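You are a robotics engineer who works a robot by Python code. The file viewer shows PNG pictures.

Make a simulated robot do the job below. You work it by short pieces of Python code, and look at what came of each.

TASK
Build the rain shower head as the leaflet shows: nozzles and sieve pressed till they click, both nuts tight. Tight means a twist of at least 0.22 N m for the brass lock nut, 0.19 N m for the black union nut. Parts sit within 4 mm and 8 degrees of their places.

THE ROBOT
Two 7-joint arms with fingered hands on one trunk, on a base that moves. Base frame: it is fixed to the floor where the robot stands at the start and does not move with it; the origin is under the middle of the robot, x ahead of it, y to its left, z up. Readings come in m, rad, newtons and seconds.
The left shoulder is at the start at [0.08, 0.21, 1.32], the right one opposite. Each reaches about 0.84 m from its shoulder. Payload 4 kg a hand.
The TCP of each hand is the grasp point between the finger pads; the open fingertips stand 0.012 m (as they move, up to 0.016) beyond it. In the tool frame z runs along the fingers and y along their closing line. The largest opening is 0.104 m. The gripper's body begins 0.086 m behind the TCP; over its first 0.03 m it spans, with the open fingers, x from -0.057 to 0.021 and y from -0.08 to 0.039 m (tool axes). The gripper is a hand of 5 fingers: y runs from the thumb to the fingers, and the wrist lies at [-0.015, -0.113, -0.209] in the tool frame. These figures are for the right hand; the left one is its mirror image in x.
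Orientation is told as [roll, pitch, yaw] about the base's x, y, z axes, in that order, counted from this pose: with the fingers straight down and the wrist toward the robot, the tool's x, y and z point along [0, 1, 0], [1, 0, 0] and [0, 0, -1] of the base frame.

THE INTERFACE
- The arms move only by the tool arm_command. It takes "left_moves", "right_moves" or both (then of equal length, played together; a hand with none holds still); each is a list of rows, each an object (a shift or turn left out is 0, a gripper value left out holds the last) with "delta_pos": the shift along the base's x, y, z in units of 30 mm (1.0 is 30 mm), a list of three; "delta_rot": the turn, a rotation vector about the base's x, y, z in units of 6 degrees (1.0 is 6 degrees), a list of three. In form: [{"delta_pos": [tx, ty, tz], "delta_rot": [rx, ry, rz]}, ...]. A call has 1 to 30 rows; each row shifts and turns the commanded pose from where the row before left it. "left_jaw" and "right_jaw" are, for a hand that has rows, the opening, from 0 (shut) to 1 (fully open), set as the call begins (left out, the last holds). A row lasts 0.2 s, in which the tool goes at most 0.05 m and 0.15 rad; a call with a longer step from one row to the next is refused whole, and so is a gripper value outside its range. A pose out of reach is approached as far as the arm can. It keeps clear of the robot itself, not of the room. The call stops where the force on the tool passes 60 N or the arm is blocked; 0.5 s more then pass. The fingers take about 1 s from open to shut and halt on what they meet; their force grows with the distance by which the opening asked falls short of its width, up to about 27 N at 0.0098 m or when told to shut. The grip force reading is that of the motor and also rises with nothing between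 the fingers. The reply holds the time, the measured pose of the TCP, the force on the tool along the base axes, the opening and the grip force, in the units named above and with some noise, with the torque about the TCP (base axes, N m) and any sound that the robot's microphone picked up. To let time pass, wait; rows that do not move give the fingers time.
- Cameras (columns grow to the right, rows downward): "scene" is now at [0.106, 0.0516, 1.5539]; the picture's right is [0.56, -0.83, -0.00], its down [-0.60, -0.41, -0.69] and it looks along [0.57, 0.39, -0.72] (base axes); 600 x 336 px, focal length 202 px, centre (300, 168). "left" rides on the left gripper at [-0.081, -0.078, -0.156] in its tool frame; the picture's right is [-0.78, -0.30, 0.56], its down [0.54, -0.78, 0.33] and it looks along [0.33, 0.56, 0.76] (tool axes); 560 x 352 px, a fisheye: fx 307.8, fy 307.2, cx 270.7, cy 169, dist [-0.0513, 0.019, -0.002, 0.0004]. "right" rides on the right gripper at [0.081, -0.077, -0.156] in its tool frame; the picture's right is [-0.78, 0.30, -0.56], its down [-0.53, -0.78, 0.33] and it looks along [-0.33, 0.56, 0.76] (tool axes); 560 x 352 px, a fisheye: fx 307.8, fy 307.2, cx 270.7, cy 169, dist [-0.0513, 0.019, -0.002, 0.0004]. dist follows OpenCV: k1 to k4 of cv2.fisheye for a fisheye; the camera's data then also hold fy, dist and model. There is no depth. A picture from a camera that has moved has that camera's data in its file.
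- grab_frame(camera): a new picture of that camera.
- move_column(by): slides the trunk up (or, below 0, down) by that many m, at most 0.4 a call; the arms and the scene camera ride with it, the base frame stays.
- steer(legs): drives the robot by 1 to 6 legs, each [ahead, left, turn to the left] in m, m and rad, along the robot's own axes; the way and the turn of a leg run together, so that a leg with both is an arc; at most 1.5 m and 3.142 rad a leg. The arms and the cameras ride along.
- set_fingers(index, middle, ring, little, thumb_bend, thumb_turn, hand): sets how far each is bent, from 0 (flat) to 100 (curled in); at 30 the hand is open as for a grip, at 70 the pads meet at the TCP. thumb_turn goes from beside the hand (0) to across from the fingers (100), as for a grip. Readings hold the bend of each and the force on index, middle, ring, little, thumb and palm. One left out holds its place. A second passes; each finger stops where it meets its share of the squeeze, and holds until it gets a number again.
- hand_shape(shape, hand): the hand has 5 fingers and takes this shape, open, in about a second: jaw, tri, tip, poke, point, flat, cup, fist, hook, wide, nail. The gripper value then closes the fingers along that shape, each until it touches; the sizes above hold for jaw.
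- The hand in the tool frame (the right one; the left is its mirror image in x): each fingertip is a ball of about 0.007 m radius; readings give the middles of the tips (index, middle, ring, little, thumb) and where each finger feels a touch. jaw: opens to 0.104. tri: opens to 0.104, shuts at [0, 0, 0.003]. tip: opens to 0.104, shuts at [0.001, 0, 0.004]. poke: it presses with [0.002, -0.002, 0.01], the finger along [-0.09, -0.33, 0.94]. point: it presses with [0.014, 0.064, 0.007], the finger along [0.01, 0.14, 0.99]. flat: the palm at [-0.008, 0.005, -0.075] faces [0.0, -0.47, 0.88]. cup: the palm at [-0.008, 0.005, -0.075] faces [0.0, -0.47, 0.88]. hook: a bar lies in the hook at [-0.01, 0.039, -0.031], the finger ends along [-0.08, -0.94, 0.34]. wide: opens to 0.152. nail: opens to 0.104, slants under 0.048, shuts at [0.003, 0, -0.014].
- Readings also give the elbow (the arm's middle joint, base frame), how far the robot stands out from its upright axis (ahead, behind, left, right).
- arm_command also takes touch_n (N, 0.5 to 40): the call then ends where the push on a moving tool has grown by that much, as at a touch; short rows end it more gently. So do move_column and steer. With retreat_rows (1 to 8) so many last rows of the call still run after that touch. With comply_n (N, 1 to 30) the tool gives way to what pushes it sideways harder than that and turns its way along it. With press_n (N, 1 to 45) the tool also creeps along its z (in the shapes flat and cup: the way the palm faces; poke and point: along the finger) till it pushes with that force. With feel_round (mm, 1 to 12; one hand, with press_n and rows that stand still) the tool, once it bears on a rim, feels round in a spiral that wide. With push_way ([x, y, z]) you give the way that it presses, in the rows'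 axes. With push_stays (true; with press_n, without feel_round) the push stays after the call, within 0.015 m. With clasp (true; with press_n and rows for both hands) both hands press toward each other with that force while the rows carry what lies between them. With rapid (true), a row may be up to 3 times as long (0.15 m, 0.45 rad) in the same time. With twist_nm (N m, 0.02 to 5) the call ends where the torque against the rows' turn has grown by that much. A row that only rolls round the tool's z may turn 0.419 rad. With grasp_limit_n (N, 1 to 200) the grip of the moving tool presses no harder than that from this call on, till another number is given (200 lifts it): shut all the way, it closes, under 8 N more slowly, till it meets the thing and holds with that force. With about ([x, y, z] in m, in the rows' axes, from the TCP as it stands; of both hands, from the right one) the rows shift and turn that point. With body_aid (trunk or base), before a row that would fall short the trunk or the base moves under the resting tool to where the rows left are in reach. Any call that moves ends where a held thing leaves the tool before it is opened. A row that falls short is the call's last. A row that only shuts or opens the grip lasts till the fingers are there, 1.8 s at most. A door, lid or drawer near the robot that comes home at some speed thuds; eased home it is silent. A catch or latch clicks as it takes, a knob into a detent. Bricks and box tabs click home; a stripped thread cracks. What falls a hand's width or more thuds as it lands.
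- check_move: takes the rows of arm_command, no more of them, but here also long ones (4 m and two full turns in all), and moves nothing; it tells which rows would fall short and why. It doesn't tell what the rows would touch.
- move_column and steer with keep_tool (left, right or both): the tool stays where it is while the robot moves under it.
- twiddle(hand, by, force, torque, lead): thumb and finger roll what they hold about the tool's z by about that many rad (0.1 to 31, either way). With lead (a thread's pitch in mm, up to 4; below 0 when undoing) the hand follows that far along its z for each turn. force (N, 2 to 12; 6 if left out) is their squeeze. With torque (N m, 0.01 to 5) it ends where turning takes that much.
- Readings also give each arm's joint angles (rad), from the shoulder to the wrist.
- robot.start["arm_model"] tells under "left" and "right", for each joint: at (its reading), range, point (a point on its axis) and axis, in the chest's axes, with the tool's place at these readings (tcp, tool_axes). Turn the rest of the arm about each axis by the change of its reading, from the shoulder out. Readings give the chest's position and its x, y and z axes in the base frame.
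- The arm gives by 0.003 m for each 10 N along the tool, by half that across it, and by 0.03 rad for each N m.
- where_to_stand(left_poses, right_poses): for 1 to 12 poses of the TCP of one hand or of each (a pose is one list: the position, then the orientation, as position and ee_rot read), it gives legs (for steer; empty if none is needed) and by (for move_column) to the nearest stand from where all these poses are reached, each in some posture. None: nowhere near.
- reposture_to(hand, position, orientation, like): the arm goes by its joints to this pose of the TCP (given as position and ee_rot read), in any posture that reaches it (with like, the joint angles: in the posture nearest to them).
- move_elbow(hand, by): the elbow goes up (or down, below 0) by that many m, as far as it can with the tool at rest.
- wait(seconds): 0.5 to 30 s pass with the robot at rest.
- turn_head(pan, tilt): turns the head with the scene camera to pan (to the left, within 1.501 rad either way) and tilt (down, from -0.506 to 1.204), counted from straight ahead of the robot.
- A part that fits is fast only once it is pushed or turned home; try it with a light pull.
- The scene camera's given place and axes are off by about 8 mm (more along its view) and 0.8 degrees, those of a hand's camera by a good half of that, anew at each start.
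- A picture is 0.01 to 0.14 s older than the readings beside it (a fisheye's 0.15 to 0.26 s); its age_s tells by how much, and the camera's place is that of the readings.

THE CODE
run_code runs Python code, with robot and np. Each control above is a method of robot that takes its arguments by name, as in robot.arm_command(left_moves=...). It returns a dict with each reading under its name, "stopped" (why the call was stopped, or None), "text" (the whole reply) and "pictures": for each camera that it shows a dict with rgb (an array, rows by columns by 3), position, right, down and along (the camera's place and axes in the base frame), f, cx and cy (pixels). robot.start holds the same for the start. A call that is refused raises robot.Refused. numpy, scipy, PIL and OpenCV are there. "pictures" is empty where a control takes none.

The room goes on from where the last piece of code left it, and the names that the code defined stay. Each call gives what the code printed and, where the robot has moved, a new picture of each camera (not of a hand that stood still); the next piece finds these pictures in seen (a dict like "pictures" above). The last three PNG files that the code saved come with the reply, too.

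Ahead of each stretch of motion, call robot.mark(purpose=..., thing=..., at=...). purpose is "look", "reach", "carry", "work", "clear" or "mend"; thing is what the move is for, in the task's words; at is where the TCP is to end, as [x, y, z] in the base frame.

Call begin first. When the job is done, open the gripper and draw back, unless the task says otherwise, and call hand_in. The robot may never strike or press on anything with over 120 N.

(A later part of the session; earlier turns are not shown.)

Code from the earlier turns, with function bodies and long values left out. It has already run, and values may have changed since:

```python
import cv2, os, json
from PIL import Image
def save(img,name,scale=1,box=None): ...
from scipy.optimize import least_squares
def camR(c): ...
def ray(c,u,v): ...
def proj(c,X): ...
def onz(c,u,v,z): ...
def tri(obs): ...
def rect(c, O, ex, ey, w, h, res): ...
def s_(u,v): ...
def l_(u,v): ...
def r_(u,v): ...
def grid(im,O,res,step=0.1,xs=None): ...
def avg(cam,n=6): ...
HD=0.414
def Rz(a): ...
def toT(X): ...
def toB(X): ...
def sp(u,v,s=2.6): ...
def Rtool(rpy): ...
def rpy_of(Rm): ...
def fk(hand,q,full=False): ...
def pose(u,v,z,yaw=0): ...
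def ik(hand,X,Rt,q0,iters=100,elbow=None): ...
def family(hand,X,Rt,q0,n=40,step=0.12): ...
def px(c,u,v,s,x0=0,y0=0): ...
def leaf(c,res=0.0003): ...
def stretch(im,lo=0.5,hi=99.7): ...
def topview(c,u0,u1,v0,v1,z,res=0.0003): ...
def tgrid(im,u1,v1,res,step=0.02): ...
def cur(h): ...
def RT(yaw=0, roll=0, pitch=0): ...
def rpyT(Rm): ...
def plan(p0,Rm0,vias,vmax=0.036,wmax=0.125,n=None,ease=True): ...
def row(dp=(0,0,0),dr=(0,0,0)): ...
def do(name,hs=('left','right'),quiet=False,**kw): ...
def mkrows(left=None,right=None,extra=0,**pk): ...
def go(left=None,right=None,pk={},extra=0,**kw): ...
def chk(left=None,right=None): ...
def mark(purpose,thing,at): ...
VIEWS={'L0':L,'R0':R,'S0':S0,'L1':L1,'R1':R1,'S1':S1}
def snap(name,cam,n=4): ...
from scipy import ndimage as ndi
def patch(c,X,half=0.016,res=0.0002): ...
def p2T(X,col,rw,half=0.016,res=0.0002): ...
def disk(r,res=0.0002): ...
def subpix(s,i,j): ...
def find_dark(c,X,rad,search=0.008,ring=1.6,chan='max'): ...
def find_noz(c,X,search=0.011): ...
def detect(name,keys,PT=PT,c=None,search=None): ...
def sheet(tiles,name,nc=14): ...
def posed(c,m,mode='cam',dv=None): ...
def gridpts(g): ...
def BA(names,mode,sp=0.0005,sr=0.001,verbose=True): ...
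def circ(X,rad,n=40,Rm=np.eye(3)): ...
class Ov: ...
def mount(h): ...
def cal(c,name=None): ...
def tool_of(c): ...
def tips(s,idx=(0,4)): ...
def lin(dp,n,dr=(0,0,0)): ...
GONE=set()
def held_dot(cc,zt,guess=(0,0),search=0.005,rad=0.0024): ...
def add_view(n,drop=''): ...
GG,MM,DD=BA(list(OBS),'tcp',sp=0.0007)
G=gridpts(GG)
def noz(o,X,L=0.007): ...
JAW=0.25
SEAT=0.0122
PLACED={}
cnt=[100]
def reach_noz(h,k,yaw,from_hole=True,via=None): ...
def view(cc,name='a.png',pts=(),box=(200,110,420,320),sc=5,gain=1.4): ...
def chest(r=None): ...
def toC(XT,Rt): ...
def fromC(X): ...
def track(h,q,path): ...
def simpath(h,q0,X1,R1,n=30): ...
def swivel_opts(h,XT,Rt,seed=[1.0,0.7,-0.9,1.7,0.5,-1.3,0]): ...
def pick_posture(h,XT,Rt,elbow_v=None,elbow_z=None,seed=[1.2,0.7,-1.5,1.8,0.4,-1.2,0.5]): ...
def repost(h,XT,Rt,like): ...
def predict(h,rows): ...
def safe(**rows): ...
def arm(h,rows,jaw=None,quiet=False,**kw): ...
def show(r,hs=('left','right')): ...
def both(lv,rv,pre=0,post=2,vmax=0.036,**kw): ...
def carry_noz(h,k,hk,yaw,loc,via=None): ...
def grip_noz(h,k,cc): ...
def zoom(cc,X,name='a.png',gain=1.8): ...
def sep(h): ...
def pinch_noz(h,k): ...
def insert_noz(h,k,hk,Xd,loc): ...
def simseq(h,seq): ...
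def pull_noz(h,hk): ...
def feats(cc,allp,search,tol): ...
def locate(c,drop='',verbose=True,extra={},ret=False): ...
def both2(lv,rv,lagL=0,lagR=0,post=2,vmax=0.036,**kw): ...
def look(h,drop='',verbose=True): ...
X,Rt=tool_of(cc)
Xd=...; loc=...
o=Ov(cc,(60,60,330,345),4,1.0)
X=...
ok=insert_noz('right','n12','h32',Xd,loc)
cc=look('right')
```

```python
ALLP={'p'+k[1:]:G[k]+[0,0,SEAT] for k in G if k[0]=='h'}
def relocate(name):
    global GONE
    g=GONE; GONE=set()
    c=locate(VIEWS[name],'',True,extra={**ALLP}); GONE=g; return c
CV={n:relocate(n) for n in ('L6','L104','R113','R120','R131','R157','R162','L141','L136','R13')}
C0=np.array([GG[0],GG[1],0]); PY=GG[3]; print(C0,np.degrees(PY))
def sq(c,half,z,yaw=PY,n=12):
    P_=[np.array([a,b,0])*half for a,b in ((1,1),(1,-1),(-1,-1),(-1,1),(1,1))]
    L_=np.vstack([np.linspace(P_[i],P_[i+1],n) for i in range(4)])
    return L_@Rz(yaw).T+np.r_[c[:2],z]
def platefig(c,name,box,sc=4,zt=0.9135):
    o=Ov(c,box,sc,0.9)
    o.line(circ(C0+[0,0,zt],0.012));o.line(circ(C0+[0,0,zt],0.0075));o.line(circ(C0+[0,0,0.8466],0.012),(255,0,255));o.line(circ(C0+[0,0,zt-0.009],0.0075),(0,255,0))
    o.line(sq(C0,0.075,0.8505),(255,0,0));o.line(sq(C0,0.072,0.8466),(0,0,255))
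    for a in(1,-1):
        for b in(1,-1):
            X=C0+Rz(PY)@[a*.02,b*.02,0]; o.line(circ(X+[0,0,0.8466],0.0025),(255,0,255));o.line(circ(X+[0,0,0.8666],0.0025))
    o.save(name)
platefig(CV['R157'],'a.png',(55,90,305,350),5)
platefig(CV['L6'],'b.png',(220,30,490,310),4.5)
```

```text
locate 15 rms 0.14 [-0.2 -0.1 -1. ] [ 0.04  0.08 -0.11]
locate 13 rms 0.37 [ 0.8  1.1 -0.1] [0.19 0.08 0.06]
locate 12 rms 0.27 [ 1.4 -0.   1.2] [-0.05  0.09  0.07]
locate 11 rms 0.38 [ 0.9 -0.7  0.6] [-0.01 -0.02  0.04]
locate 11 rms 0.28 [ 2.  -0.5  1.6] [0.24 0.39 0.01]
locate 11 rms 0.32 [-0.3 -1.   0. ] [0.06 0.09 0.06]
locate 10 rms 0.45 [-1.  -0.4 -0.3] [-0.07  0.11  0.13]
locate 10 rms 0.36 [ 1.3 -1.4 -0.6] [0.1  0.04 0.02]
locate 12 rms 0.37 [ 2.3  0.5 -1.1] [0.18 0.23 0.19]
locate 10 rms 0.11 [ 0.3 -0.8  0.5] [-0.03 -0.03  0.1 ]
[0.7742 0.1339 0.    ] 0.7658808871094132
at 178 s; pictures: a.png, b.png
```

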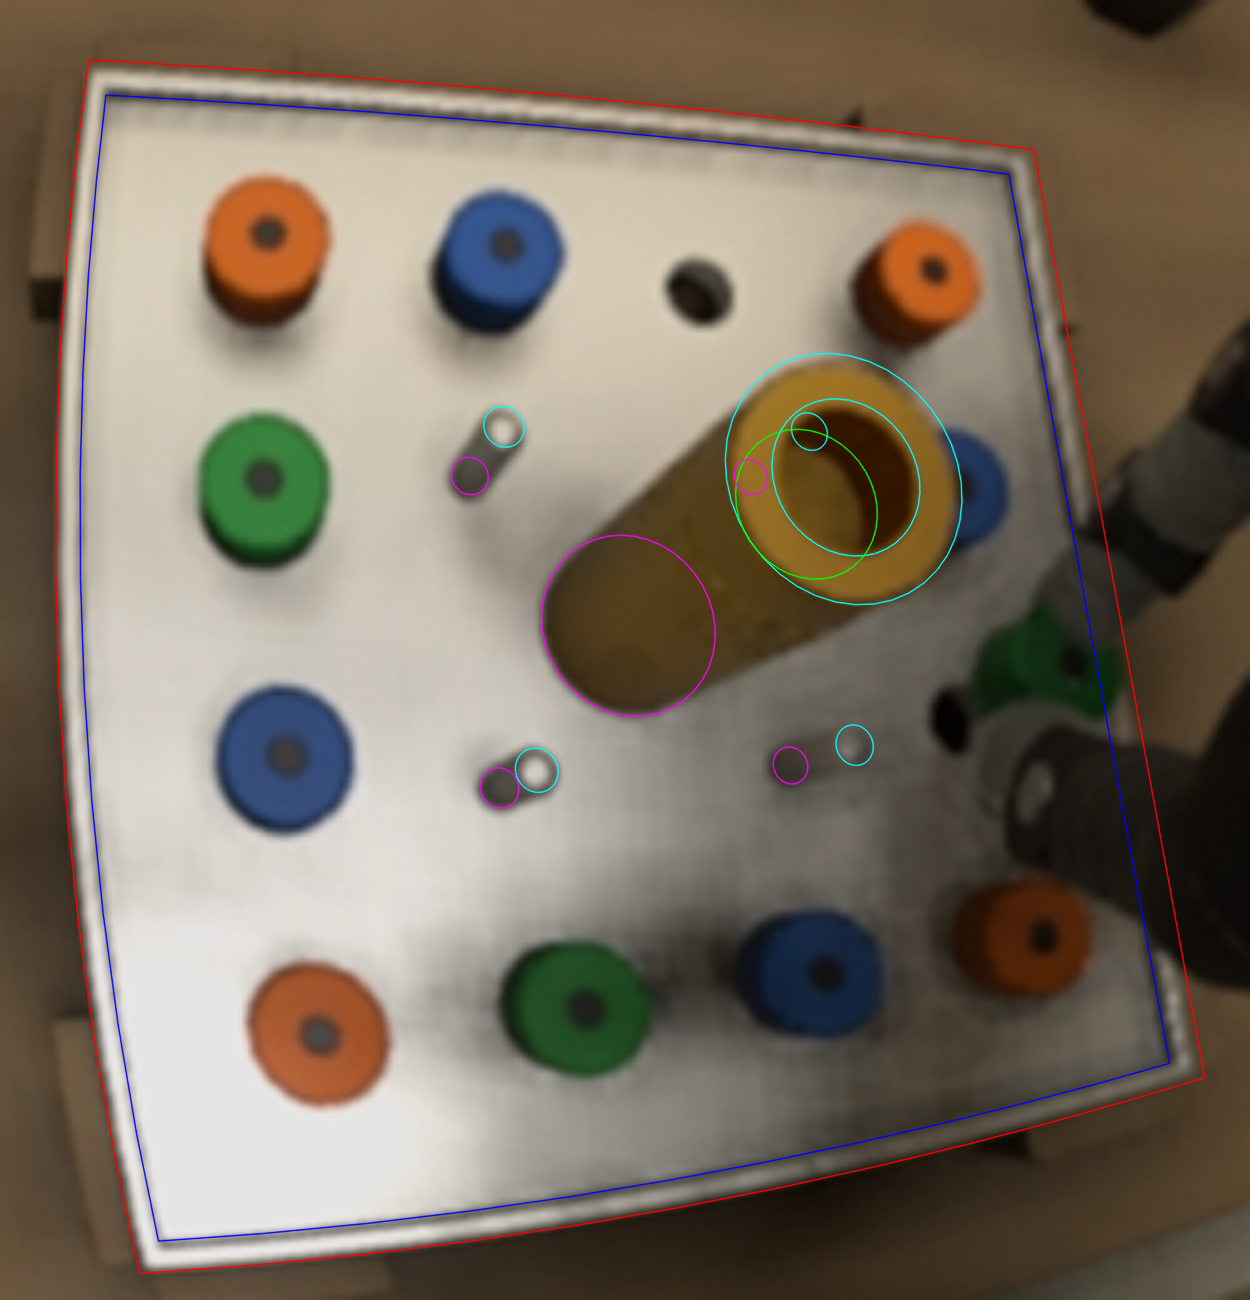

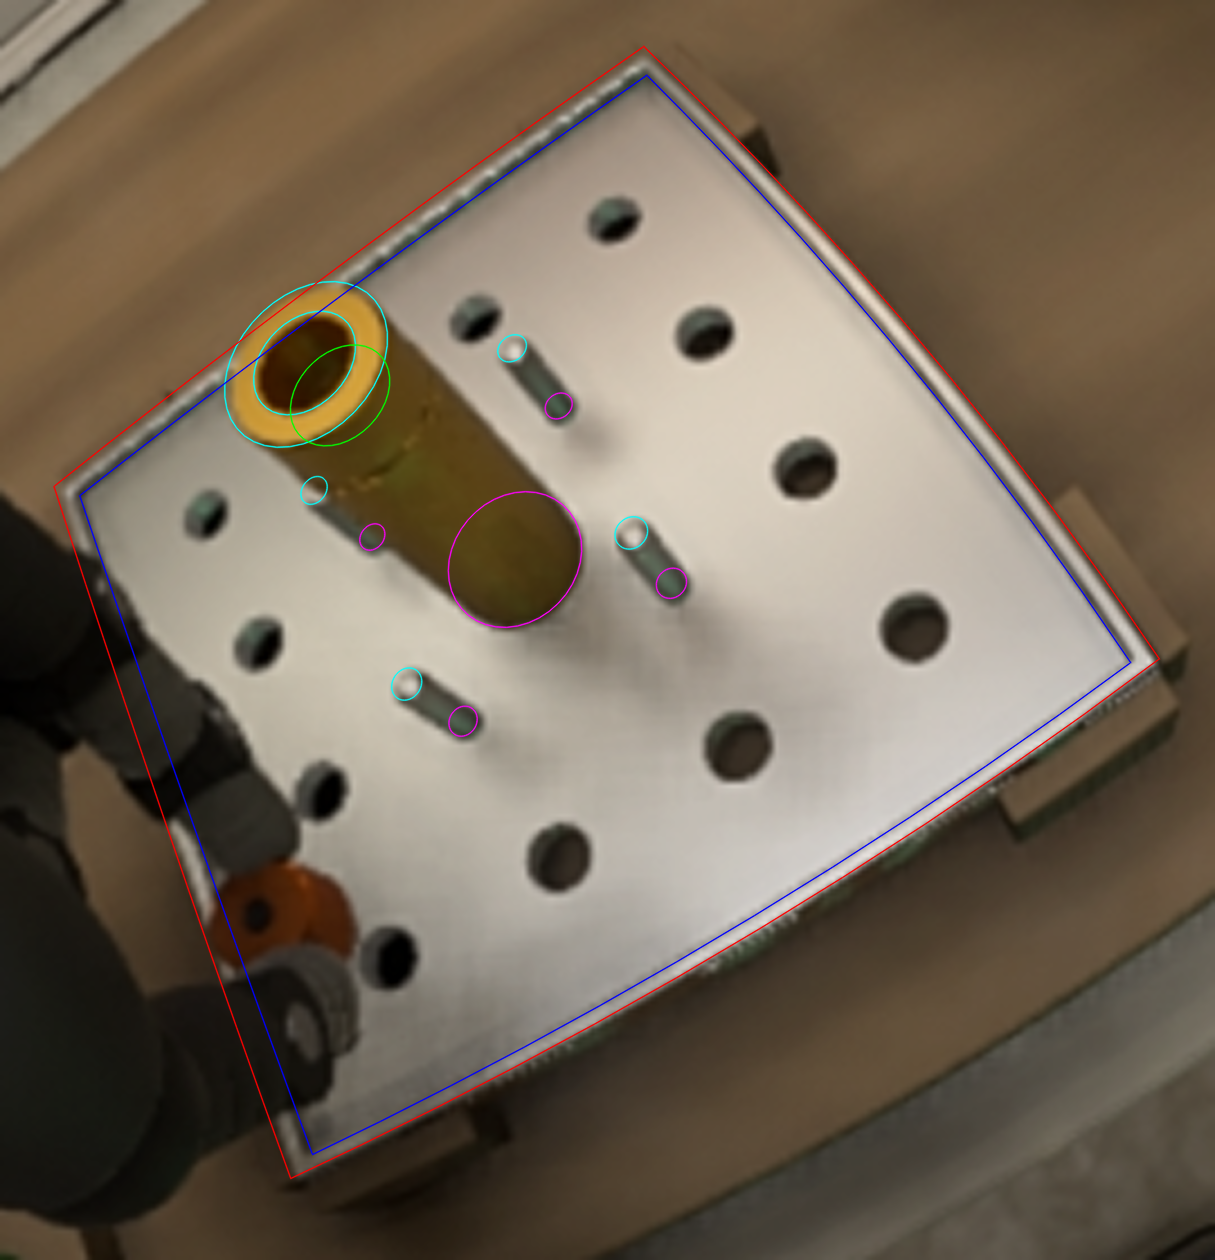

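```python
cR0=cal(VIEWS['R0'],'R0')
ims=[]
for c_ in (cR0,CV['R131'],CV['R13'],cal(VIEWS['L0'],'L0')):
    ims.append(tgrid(topview(c_,0.78,0.99,-0.33,-0.12,0.842,0.0003),0.99,-0.12,0.0003))
Image.fromarray(np.vstack([np.hstack(ims[:2]),np.hstack(ims[2:])])).save('a.png')
save(CV['R13']['rgb'],'b.png',10,(255,280,375,352))
save(CV['R131']['rgb'],'c.png',10,(330,20,440,130))
```

```text
at 178 s; pictures: a.png, b.png, c.png
```

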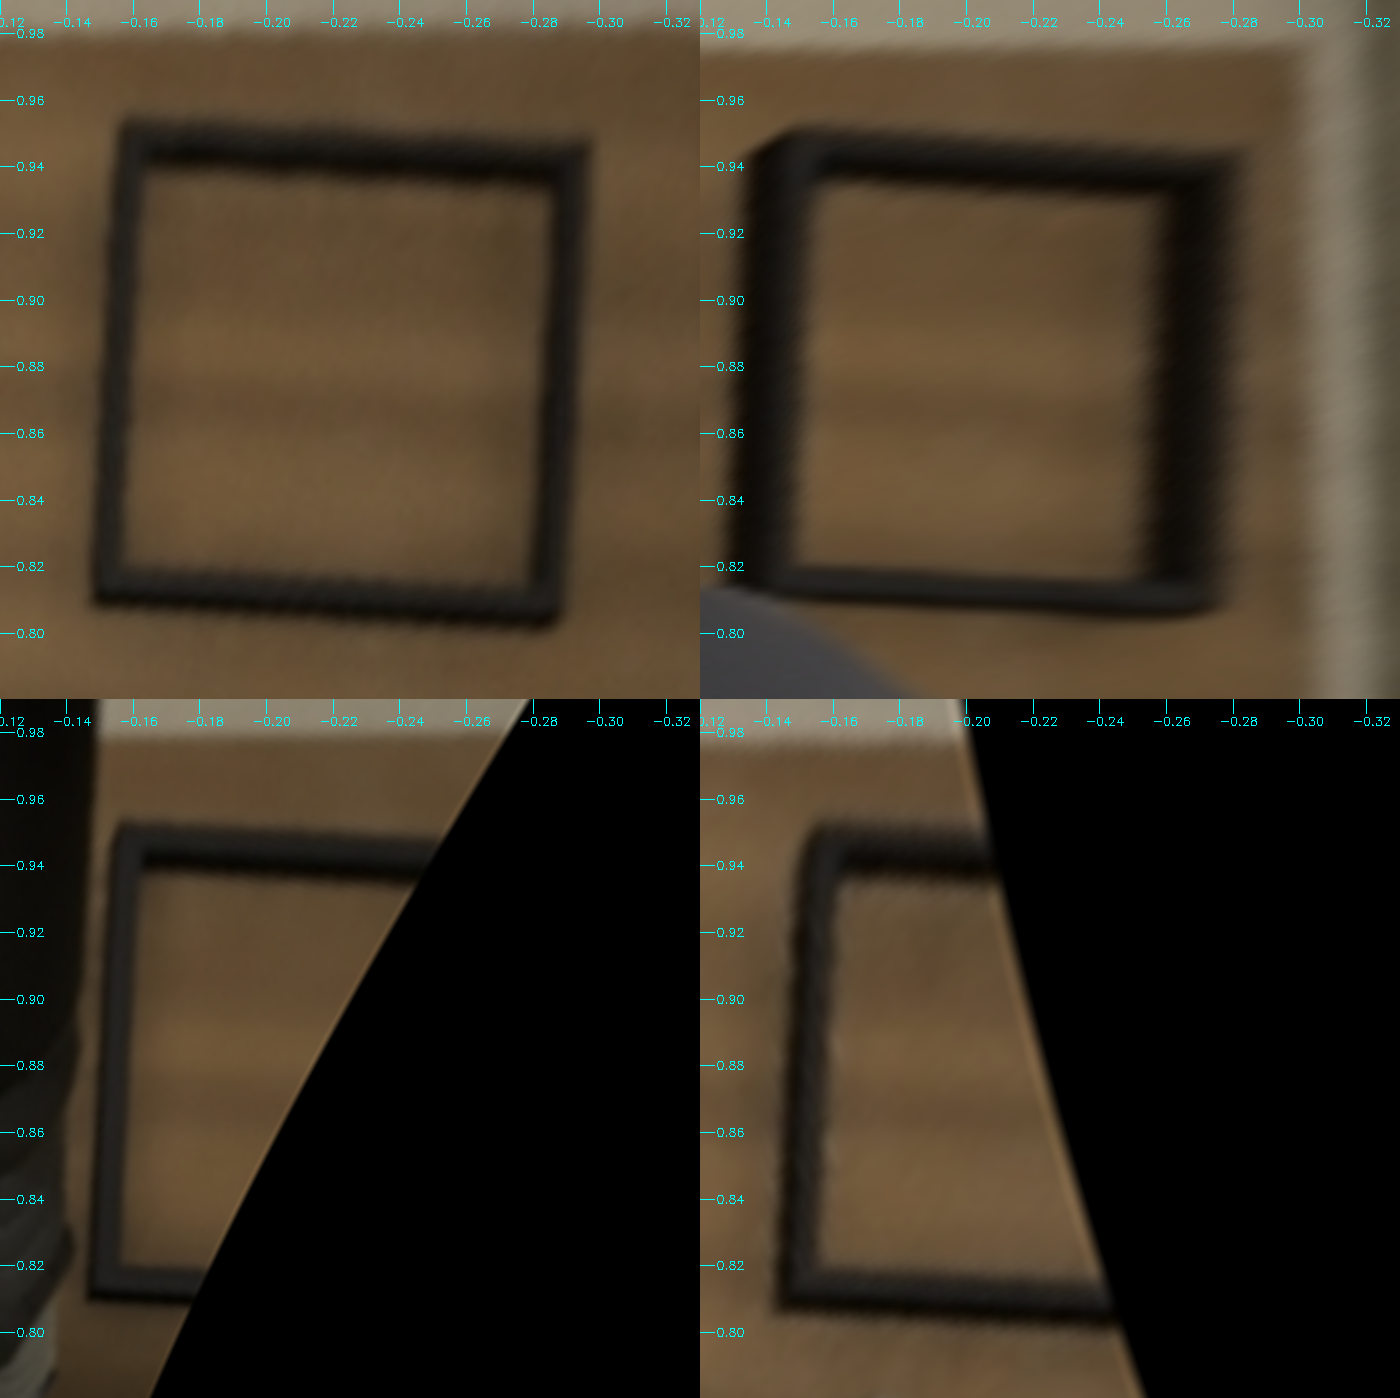

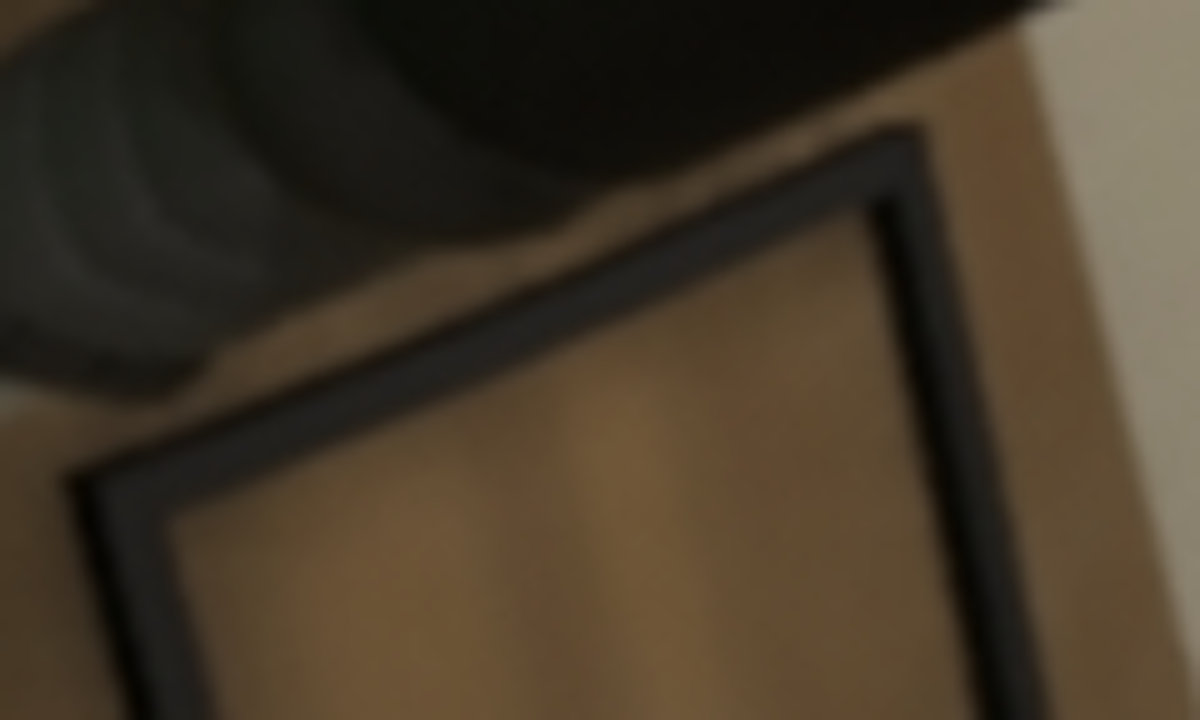

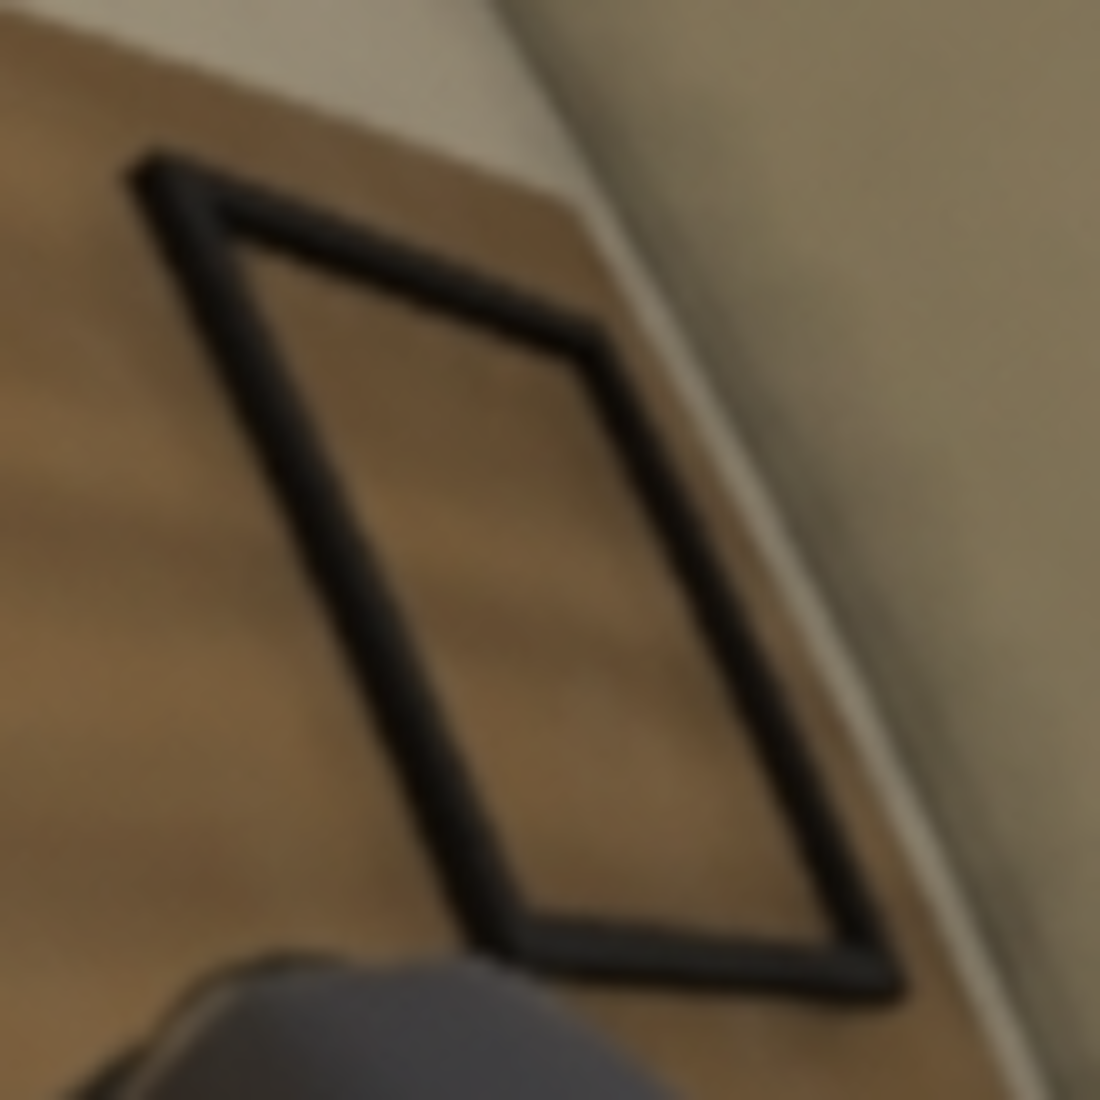

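```python
def render_mask(c,boxes,roi,ss=3):
    # silhouette of a set of convex prisms, each a list of 3D corner points (table frame)
    x0,y0,x1,y1=roi; m=np.zeros(((y1-y0)*ss,(x1-x0)*ss),np.uint8)
    for B in boxes:
        q=(proj(c,toB(B))-[x0,y0]+.5)*ss-.5
        cv2.fillConvexPoly(m,cv2.convexHull(np.round(q*16).astype(np.int32)),255,cv2.LINE_AA,4)
    return cv2.resize(m,(x1-x0,y1-y0),interpolation=cv2.INTER_AREA)/255.
def gasket_boxes(cx,cy,yaw,half,w,z0,h,Rm=None,n=6):
    out=[];Rm=Rz(yaw) if Rm is None else Rm
    for k in range(4):
        for i in range(n):
            a,b=-half+2*half*i/n,-half+2*half*(i+1)/n
            B=np.array([[x,y,z] for x in(half-w,half) for y in(a,b) for z in(0,h)])@Rz(k*np.pi/2).T
            out.append(B@Rm.T+[cx,cy,z0])
    return out
def gfig(o,cx,cy,yaw,half,w,z0,h):
    o.line(sq([cx,cy],half,z0+h,yaw));o.line(sq([cx,cy],half-w,z0+h,yaw));o.line(sq([cx,cy],half,z0,yaw),(255,0,255));o.line(sq([cx,cy],half-w,z0,yaw),(255,0,255))
GK=[0.8815,-0.2235,np.radians(-3),0.071,0.007,0.8335,0.006]
o=Ov(cR0,(170,35,260,130),12,1.6);gfig(o,*GK);o.save('a.png')
o=Ov(CV['R13'],(255,280,375,352),10,1.6);gfig(o,*GK);o.save('b.png')
r=arm('right',[row([0,0,0.002]),row(),row()]);print(r['right_mean force'])
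p=cur('right')[0]; gb=np.array([GK[0],GK[1],0])+Rz(GK[2])@[0.0675,0,0]; print(gb)
mark('reach','gasket',gb+[0,0,0.83])
rows=[row()]+plan(*cur('right'),[(p+[0,0,0.02],None),(p+[0.02,-0.025,0.06],RT(48)),([0.90,-0.06,0.93],RT(20)),([gb[0],gb[1],0.905],RT(-3))])+[row()]
r=arm('right',rows,jaw=JAW)
r=do('hand_shape',shape='nail',hand='right',hs=['right']); print(r['right_fingertips'],r['stands out'])
```

```text
t=178.6  
  R [0.8221 0.1195 0.8591] [ 0.1  0.2 54.7] F [ 0.2 -1.2 -1.5] T [ 0.    0.01 -0.03] w 0.0137 g 12.4 elb [ 0.53 -0.17  1.02] q [ 0.44  0.72 -1.1   1.33  0.86 -1.08 -0.38]
[0.83, -1.04, -1.32]
[ 0.9489 -0.227   0.    ]
t=183.0  
  R [ 0.949  -0.2254  0.9048] [ 0.1  0.  -2.5] F [ 0.1 -1.1 -0.2] T [0.02 0.02 0.01] w 0.0278 g 0.1 elb [ 0.54 -0.23  1.06] q [ 0.71  0.95 -0.82  0.96  0.65 -1.04 -0.02]
t=183.9  
  R [ 0.9489 -0.2253  0.9047] [ 0.1  0.1 -2.5] F [-0.2  0.2  0.1] T [ 0.02  0.   -0.01] w 0.1016 g 0.1 elb [ 0.54 -0.23  1.06] q [ 0.71  0.95 -0.82  0.96  0.65 -1.04 -0.02]
[[-0.0003, 0.0579, 0.0028], [-0.0089, -0.0036, -0.0472], [-0.0245, -0.0072, -0.0562], [-0.0369, -0.0076, -0.062], [0.0002, -0.0587, 0.002]] [0.73, 0.27, 0.45, 0.443]
at 184 s; pictures: scene, right, a.png, b.png
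```

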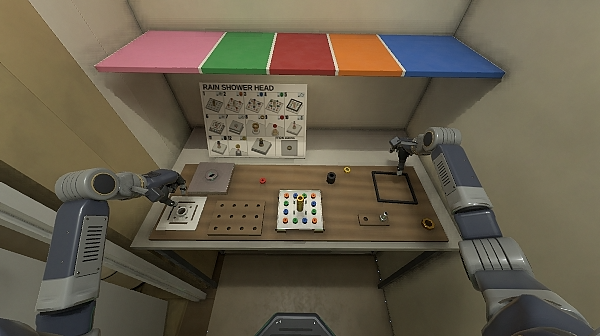

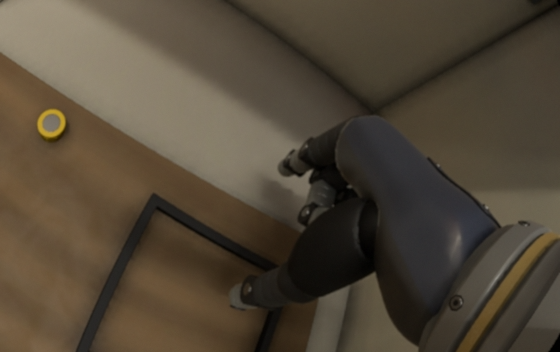

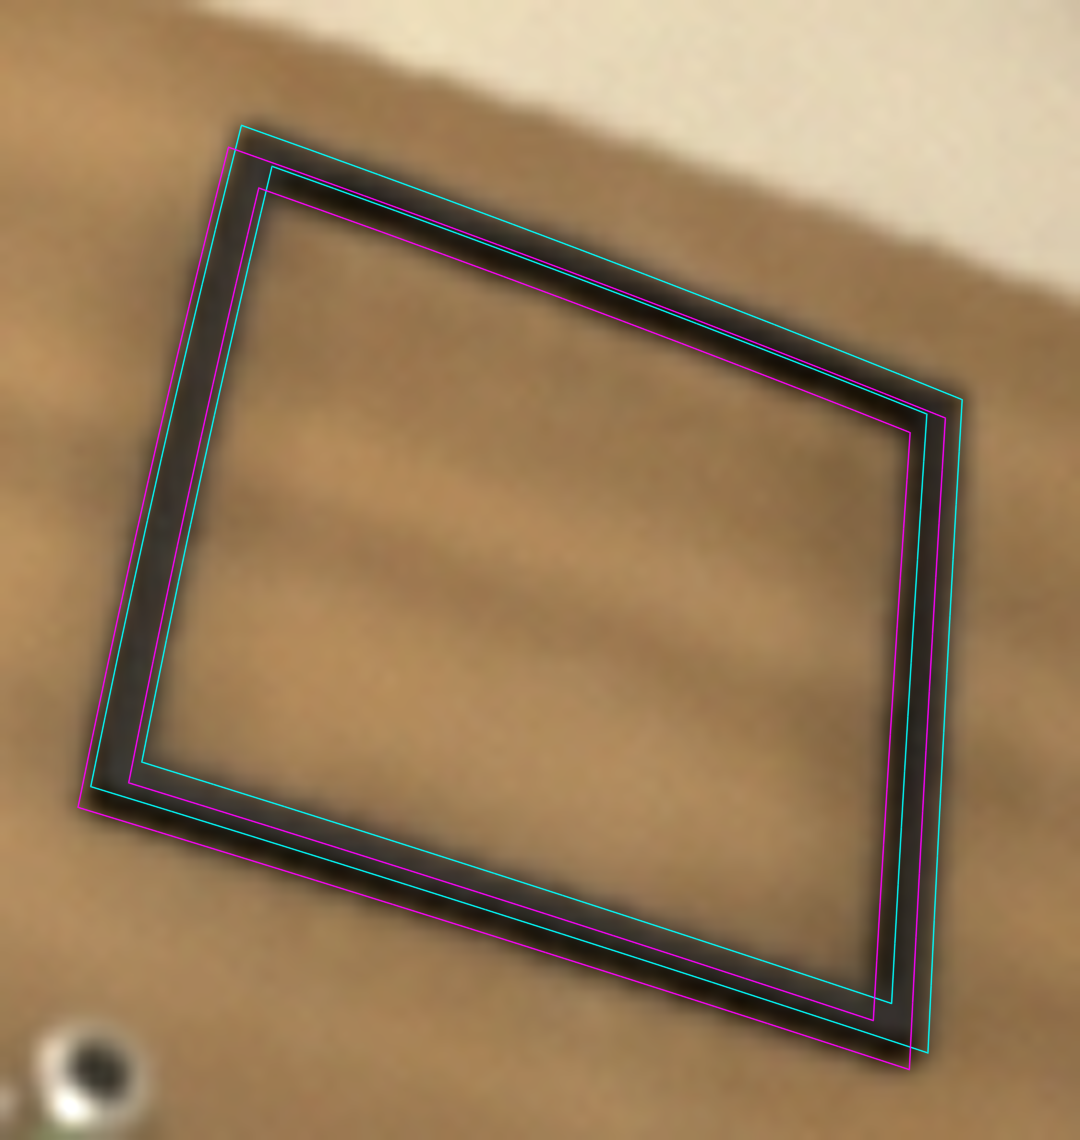

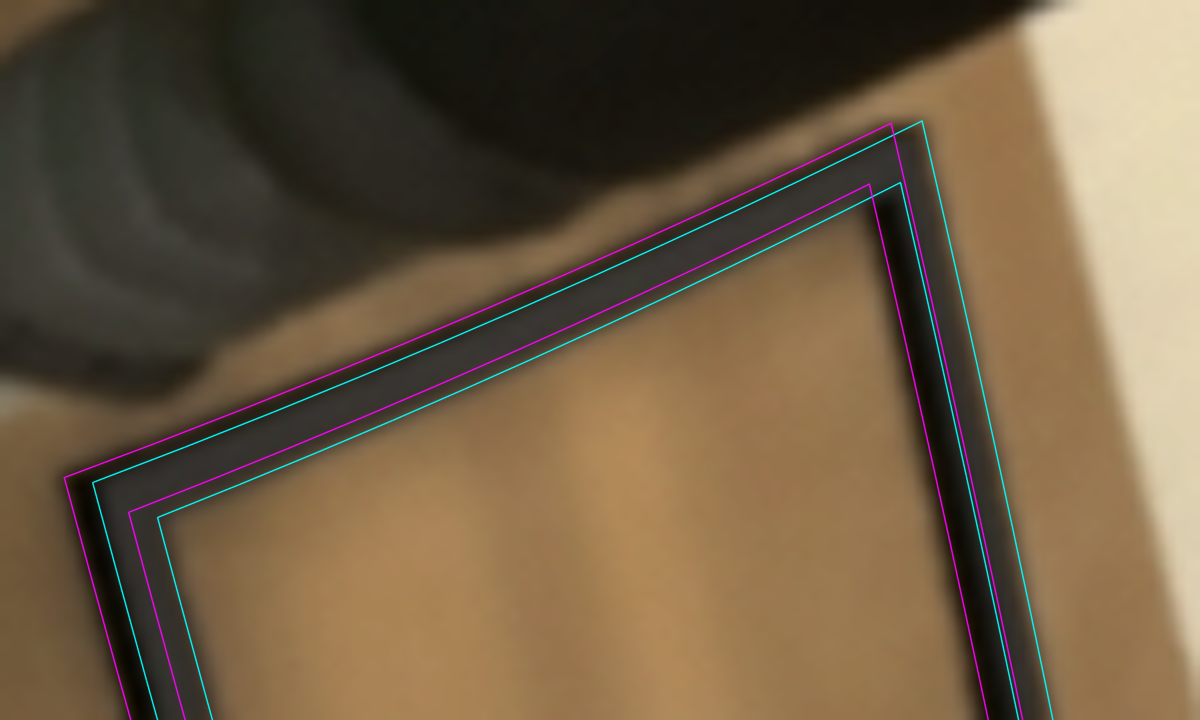

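```python
def rawlook(h,n=4):
    cnt[0]+=1; return cal(snap('%s%d'%(h[0].upper(),cnt[0]),h,n))
cg=rawlook('right')
def edge_pts(c,segs,maxd=3.0,sign=None,chan=0,thr=8):
    # segs: list of (3D point, 3D tangent, 3D outward direction); finds the bright(outside)-dark(inside) edge along the image normal
    g=cv2.GaussianBlur(c['rgb'][...,chan].astype(np.float32),(0,0),0.5); out=[]
    for X,T,N in segs:
        q=proj(c,toB(X)); t=proj(c,toB(X+T*0.001))-q; t/=np.linalg.norm(t); n=np.array([-t[1],t[0]])
        if n@(proj(c,toB(X+N*0.001))-q)<0: n=-n
        if not(5<q[0]<554 and 5<q[1]<346): out.append(None); continue
        s=np.arange(-maxd,maxd+.01,0.25); pr=np.mean([ndi.map_coordinates(g,[(q+n*s[:,None]+t*k)[:,1],(q+n*s[:,None]+t*k)[:,0]],order=3) for k in(-1,0,1)],0)
        d=np.gradient(pr,0.25)*(sign or 1); i=d.argmax()
        if d[i]<thr or i==0 or i==len(s)-1: out.append(None); continue
        a,b,cc_=d[i-1:i+2]; out.append((q+n*(s[i]+0.25*0.5*(a-cc_)/(a-2*b+cc_)),n))
    return out
def gasket_segs(c,prm,Rm=None,which=None):
    cx,cy,yaw,half,w,z0,h=prm; Rm=Rz(yaw) if Rm is None else Rm; o=np.array([cx,cy,z0]); cp=toT(c['position']); segs=[];ids=[]
    i=0
    for k in range(4):
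        N=Rm@Rz(k*np.pi/2)@[1,0,0]; T=Rm@Rz(k*np.pi/2)@[0,1,0]
        for s in np.linspace(-0.052,0.052,14):
            for side,rad in ((1,half),(-1,half-w)):
                X=o+N*rad+T*s; vis=((cp-X)@(N*side)>0) if which is None else which[i]
                segs.append((X+(0 if vis else Rm[:,2]*h),T,N*side)); ids.append(vis); i+=1
    return segs,ids
def fit_gasket(views,prm):
    prm=np.array(prm,float)
    for it in range(3):
        data=[]
        for c in views:
            segs,ids=gasket_segs(c,prm); data.append((c,ids,edge_pts(c,segs,2.5)))
        def f(x):
            o=[]
            for j,(c,ids,ep) in enumerate(data):
                pp=x[:7].copy(); dd=x[7+3*j:10+3*j]; pp[[0,1,5]]+=dd
                segs,_=gasket_segs(c,pp,which=ids); Q=proj(c,toB(np.array([s[0] for s in segs])))
                o+=[(Q[i]-e[0])@e[1]/0.3 for i,e in enumerate(ep) if e]; o+=list(dd/0.001)
            return np.array(o)
        s=least_squares(f,np.r_[prm,np.zeros(3*len(views))],x_scale=1e-3,loss='cauchy'); prm=s.x[:7]
    print(len(s.fun),np.median(np.abs(s.fun))*0.3,prm,np.degrees(prm[2]),s.x[7:].reshape(-1,3)*1000); return prm,s.x[7:].reshape(-1,3)
GK,dd=fit_gasket([cg,cR0,CV['R13'],CV['R131'],cal(VIEWS['L0'],'L0')],GK)
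o=Ov(cg,(60,170,320,352),5.5,1.8);gfig(o,*GK);o.save('a.png')
save(avg('scene')['rgb'],'b.png',14,(265,175,335,245))
```

```text
395 0.0975536391295955 [ 0.8813 -0.2234 -0.0548  0.0711  0.0081  0.8323  0.0066] -3.140690869666513 [[-0.6481 -0.15   -0.5433]
 [-0.9094  0.3714  2.5297]
 [ 0.395   0.1885  0.2069]
 [ 2.1727 -0.6187 -2.6836]
 [ 0.2468  0.0864  0.2159]]
at 184 s; pictures: a.png, b.png
```

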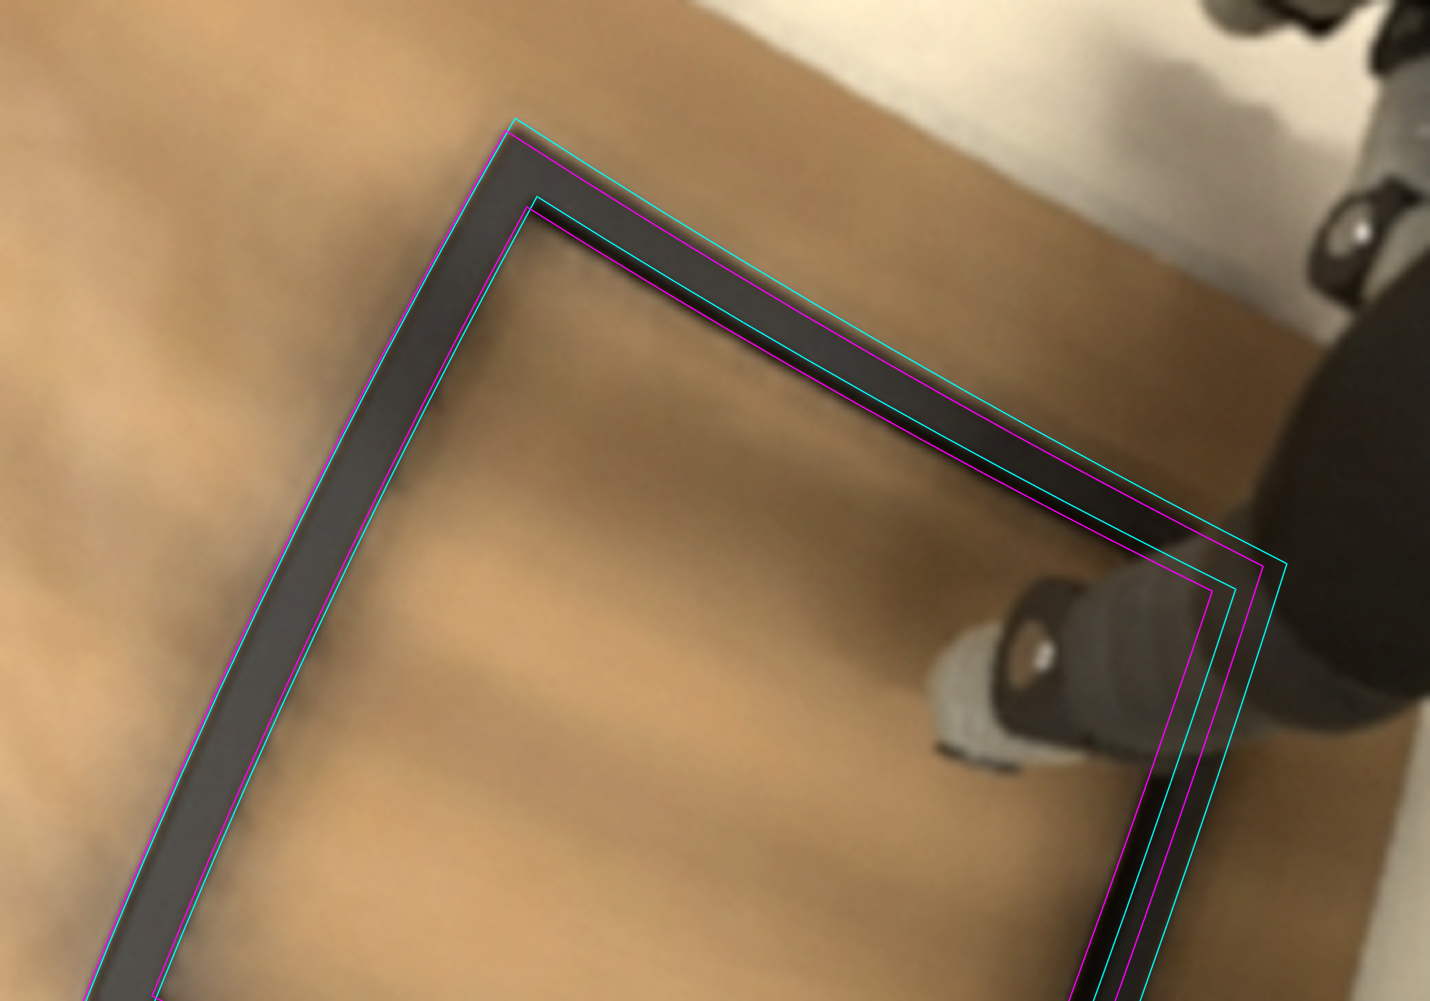

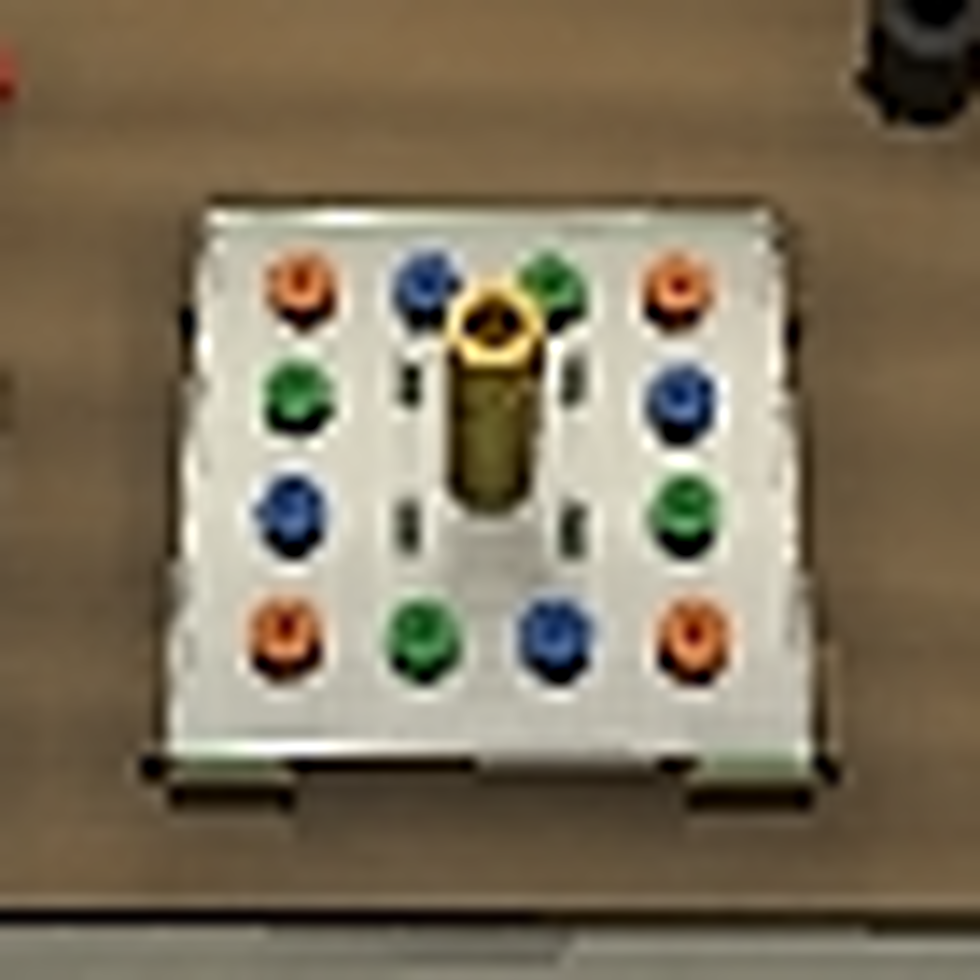

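```python
gc=np.array([GK[0],GK[1],GK[5]])+dd[0]; gb=gc+Rz(GK[2])@[0.067,0,0]; print(gb)
r=arm('right',plan(*cur('right'),[([gb[0],gb[1],0.853],RT(np.degrees(GK[2])))],vmax=0.016)+[row()]*3,jaw=0.19)
print(r['right_fingertips'],r['right_bend'])
cg=rawlook('right')
o=Ov(cg,(170,140,350,310),7,2.2);gfig(o,gc[0],gc[1],*GK[2:5],gc[2],GK[6]);o.tips();o.save('a.png')
```

```text
[ 0.9476 -0.2272  0.8317]
t=186.0  
  R [ 0.9475 -0.2281  0.8535] [-0.3 -0.3 -3.4] F [ 0.2  0.  -0.6] T [ 0.03  0.01 -0.01] w 0.0202 g 0.0 elb [ 0.53 -0.22  1.05] q [ 0.69  0.88 -0.82  0.87  0.62 -0.91 -0.04]
[[0.0031, 0.0142, -0.0149], [-0.0087, -0.0033, -0.0497], [-0.0245, -0.0072, -0.0562], [-0.0358, -0.0074, -0.0628], [0.0017, -0.0179, -0.0162]] [73.0, 94.0, 96.0, 97.0, 50.0, 100.0]
at 186 s; pictures: scene, right, a.png
```

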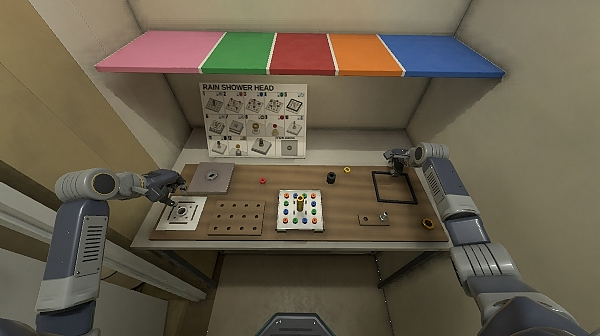

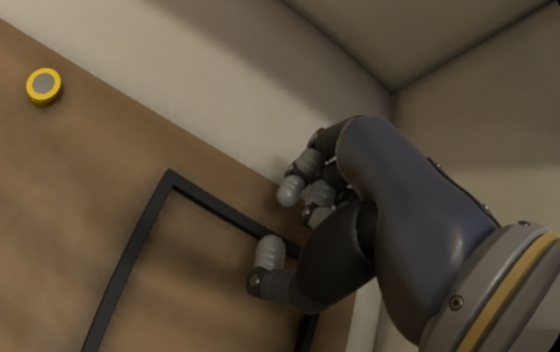

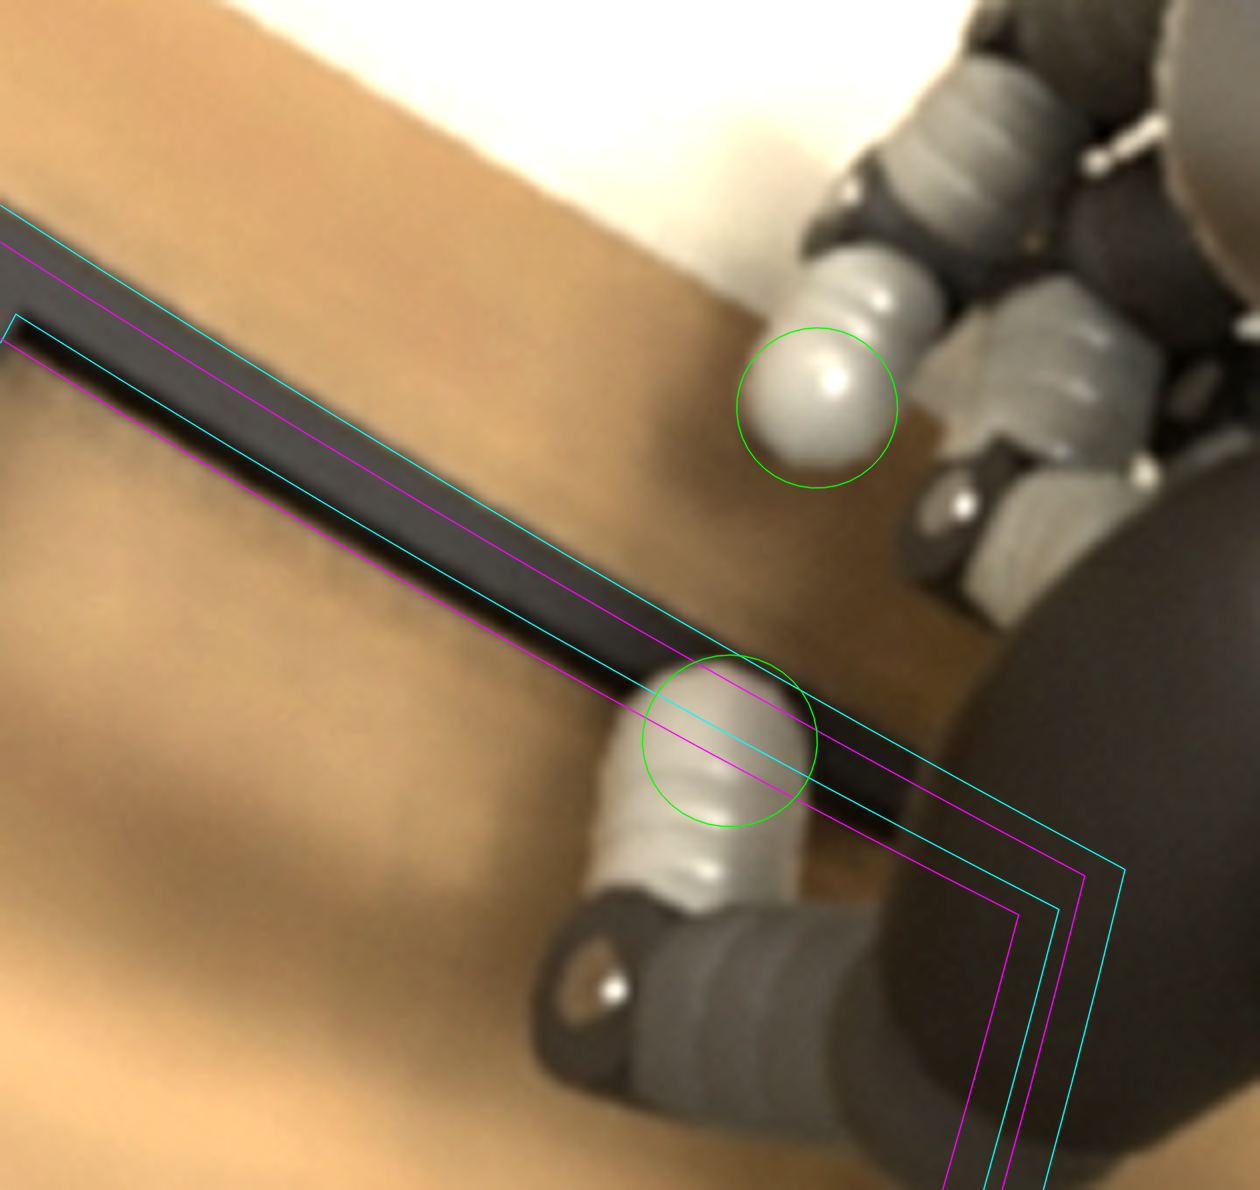

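```python
def ontool(c,u,v,x):
    X,Rt=tool_of(c); o=(toT(c['position'])-X)@Rt; d=toT(ray(c,u,v))@Rt; return o+d*(x-o[0])/d[0]
print('IP disc',ontool(cg,254.6,280.7,0.011))
def sil(c,u,v,x0):
    # plane through the camera ray: report y,z where it crosses x0
    return ontool(c,u,v,x0)
for u,v in ((250,292),(261,296),(284,302),(300,309),(312,311),(330,303),(350,288),(370,272)): print((u,v),sil(cg,u,v,0.002),sil(cg,u,v,0.008))
o=Ov(cg,(220,200,420,352),6,2.5)
X,Rt=tool_of(cg)
for xo,col in ((0,(255,0,0)),(0.032,(0,255,255))):
    for z in np.linspace(-0.008,-0.075,6): o.line(circ(X+Rt@[0.0024+xo,-0.069,z],0.012),col)
o.save('a.png')
```

```text
IP disc [ 0.011  -0.044  -0.0259]
(250, 292) [ 0.002  -0.0467 -0.0084] [ 0.008  -0.0491 -0.0197]
(261, 296) [ 0.002  -0.049  -0.0212] [ 0.008  -0.0512 -0.0315]
(284, 302) [ 0.002  -0.0519 -0.0427] [ 0.008  -0.0539 -0.0514]
(300, 309) [ 0.002  -0.055  -0.0556] [ 0.008  -0.0568 -0.0633]
(312, 311) [ 0.002  -0.0558 -0.0635] [ 0.008  -0.0575 -0.0706]
(330, 303) [ 0.002  -0.0523 -0.0726] [ 0.008  -0.0543 -0.079 ]
(350, 288) [ 0.002  -0.0466 -0.0812] [ 0.008  -0.049  -0.0869]
(370, 272) [ 0.002  -0.0411 -0.0893] [ 0.008  -0.0439 -0.0945]
at 186 s; pictures: a.png
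```

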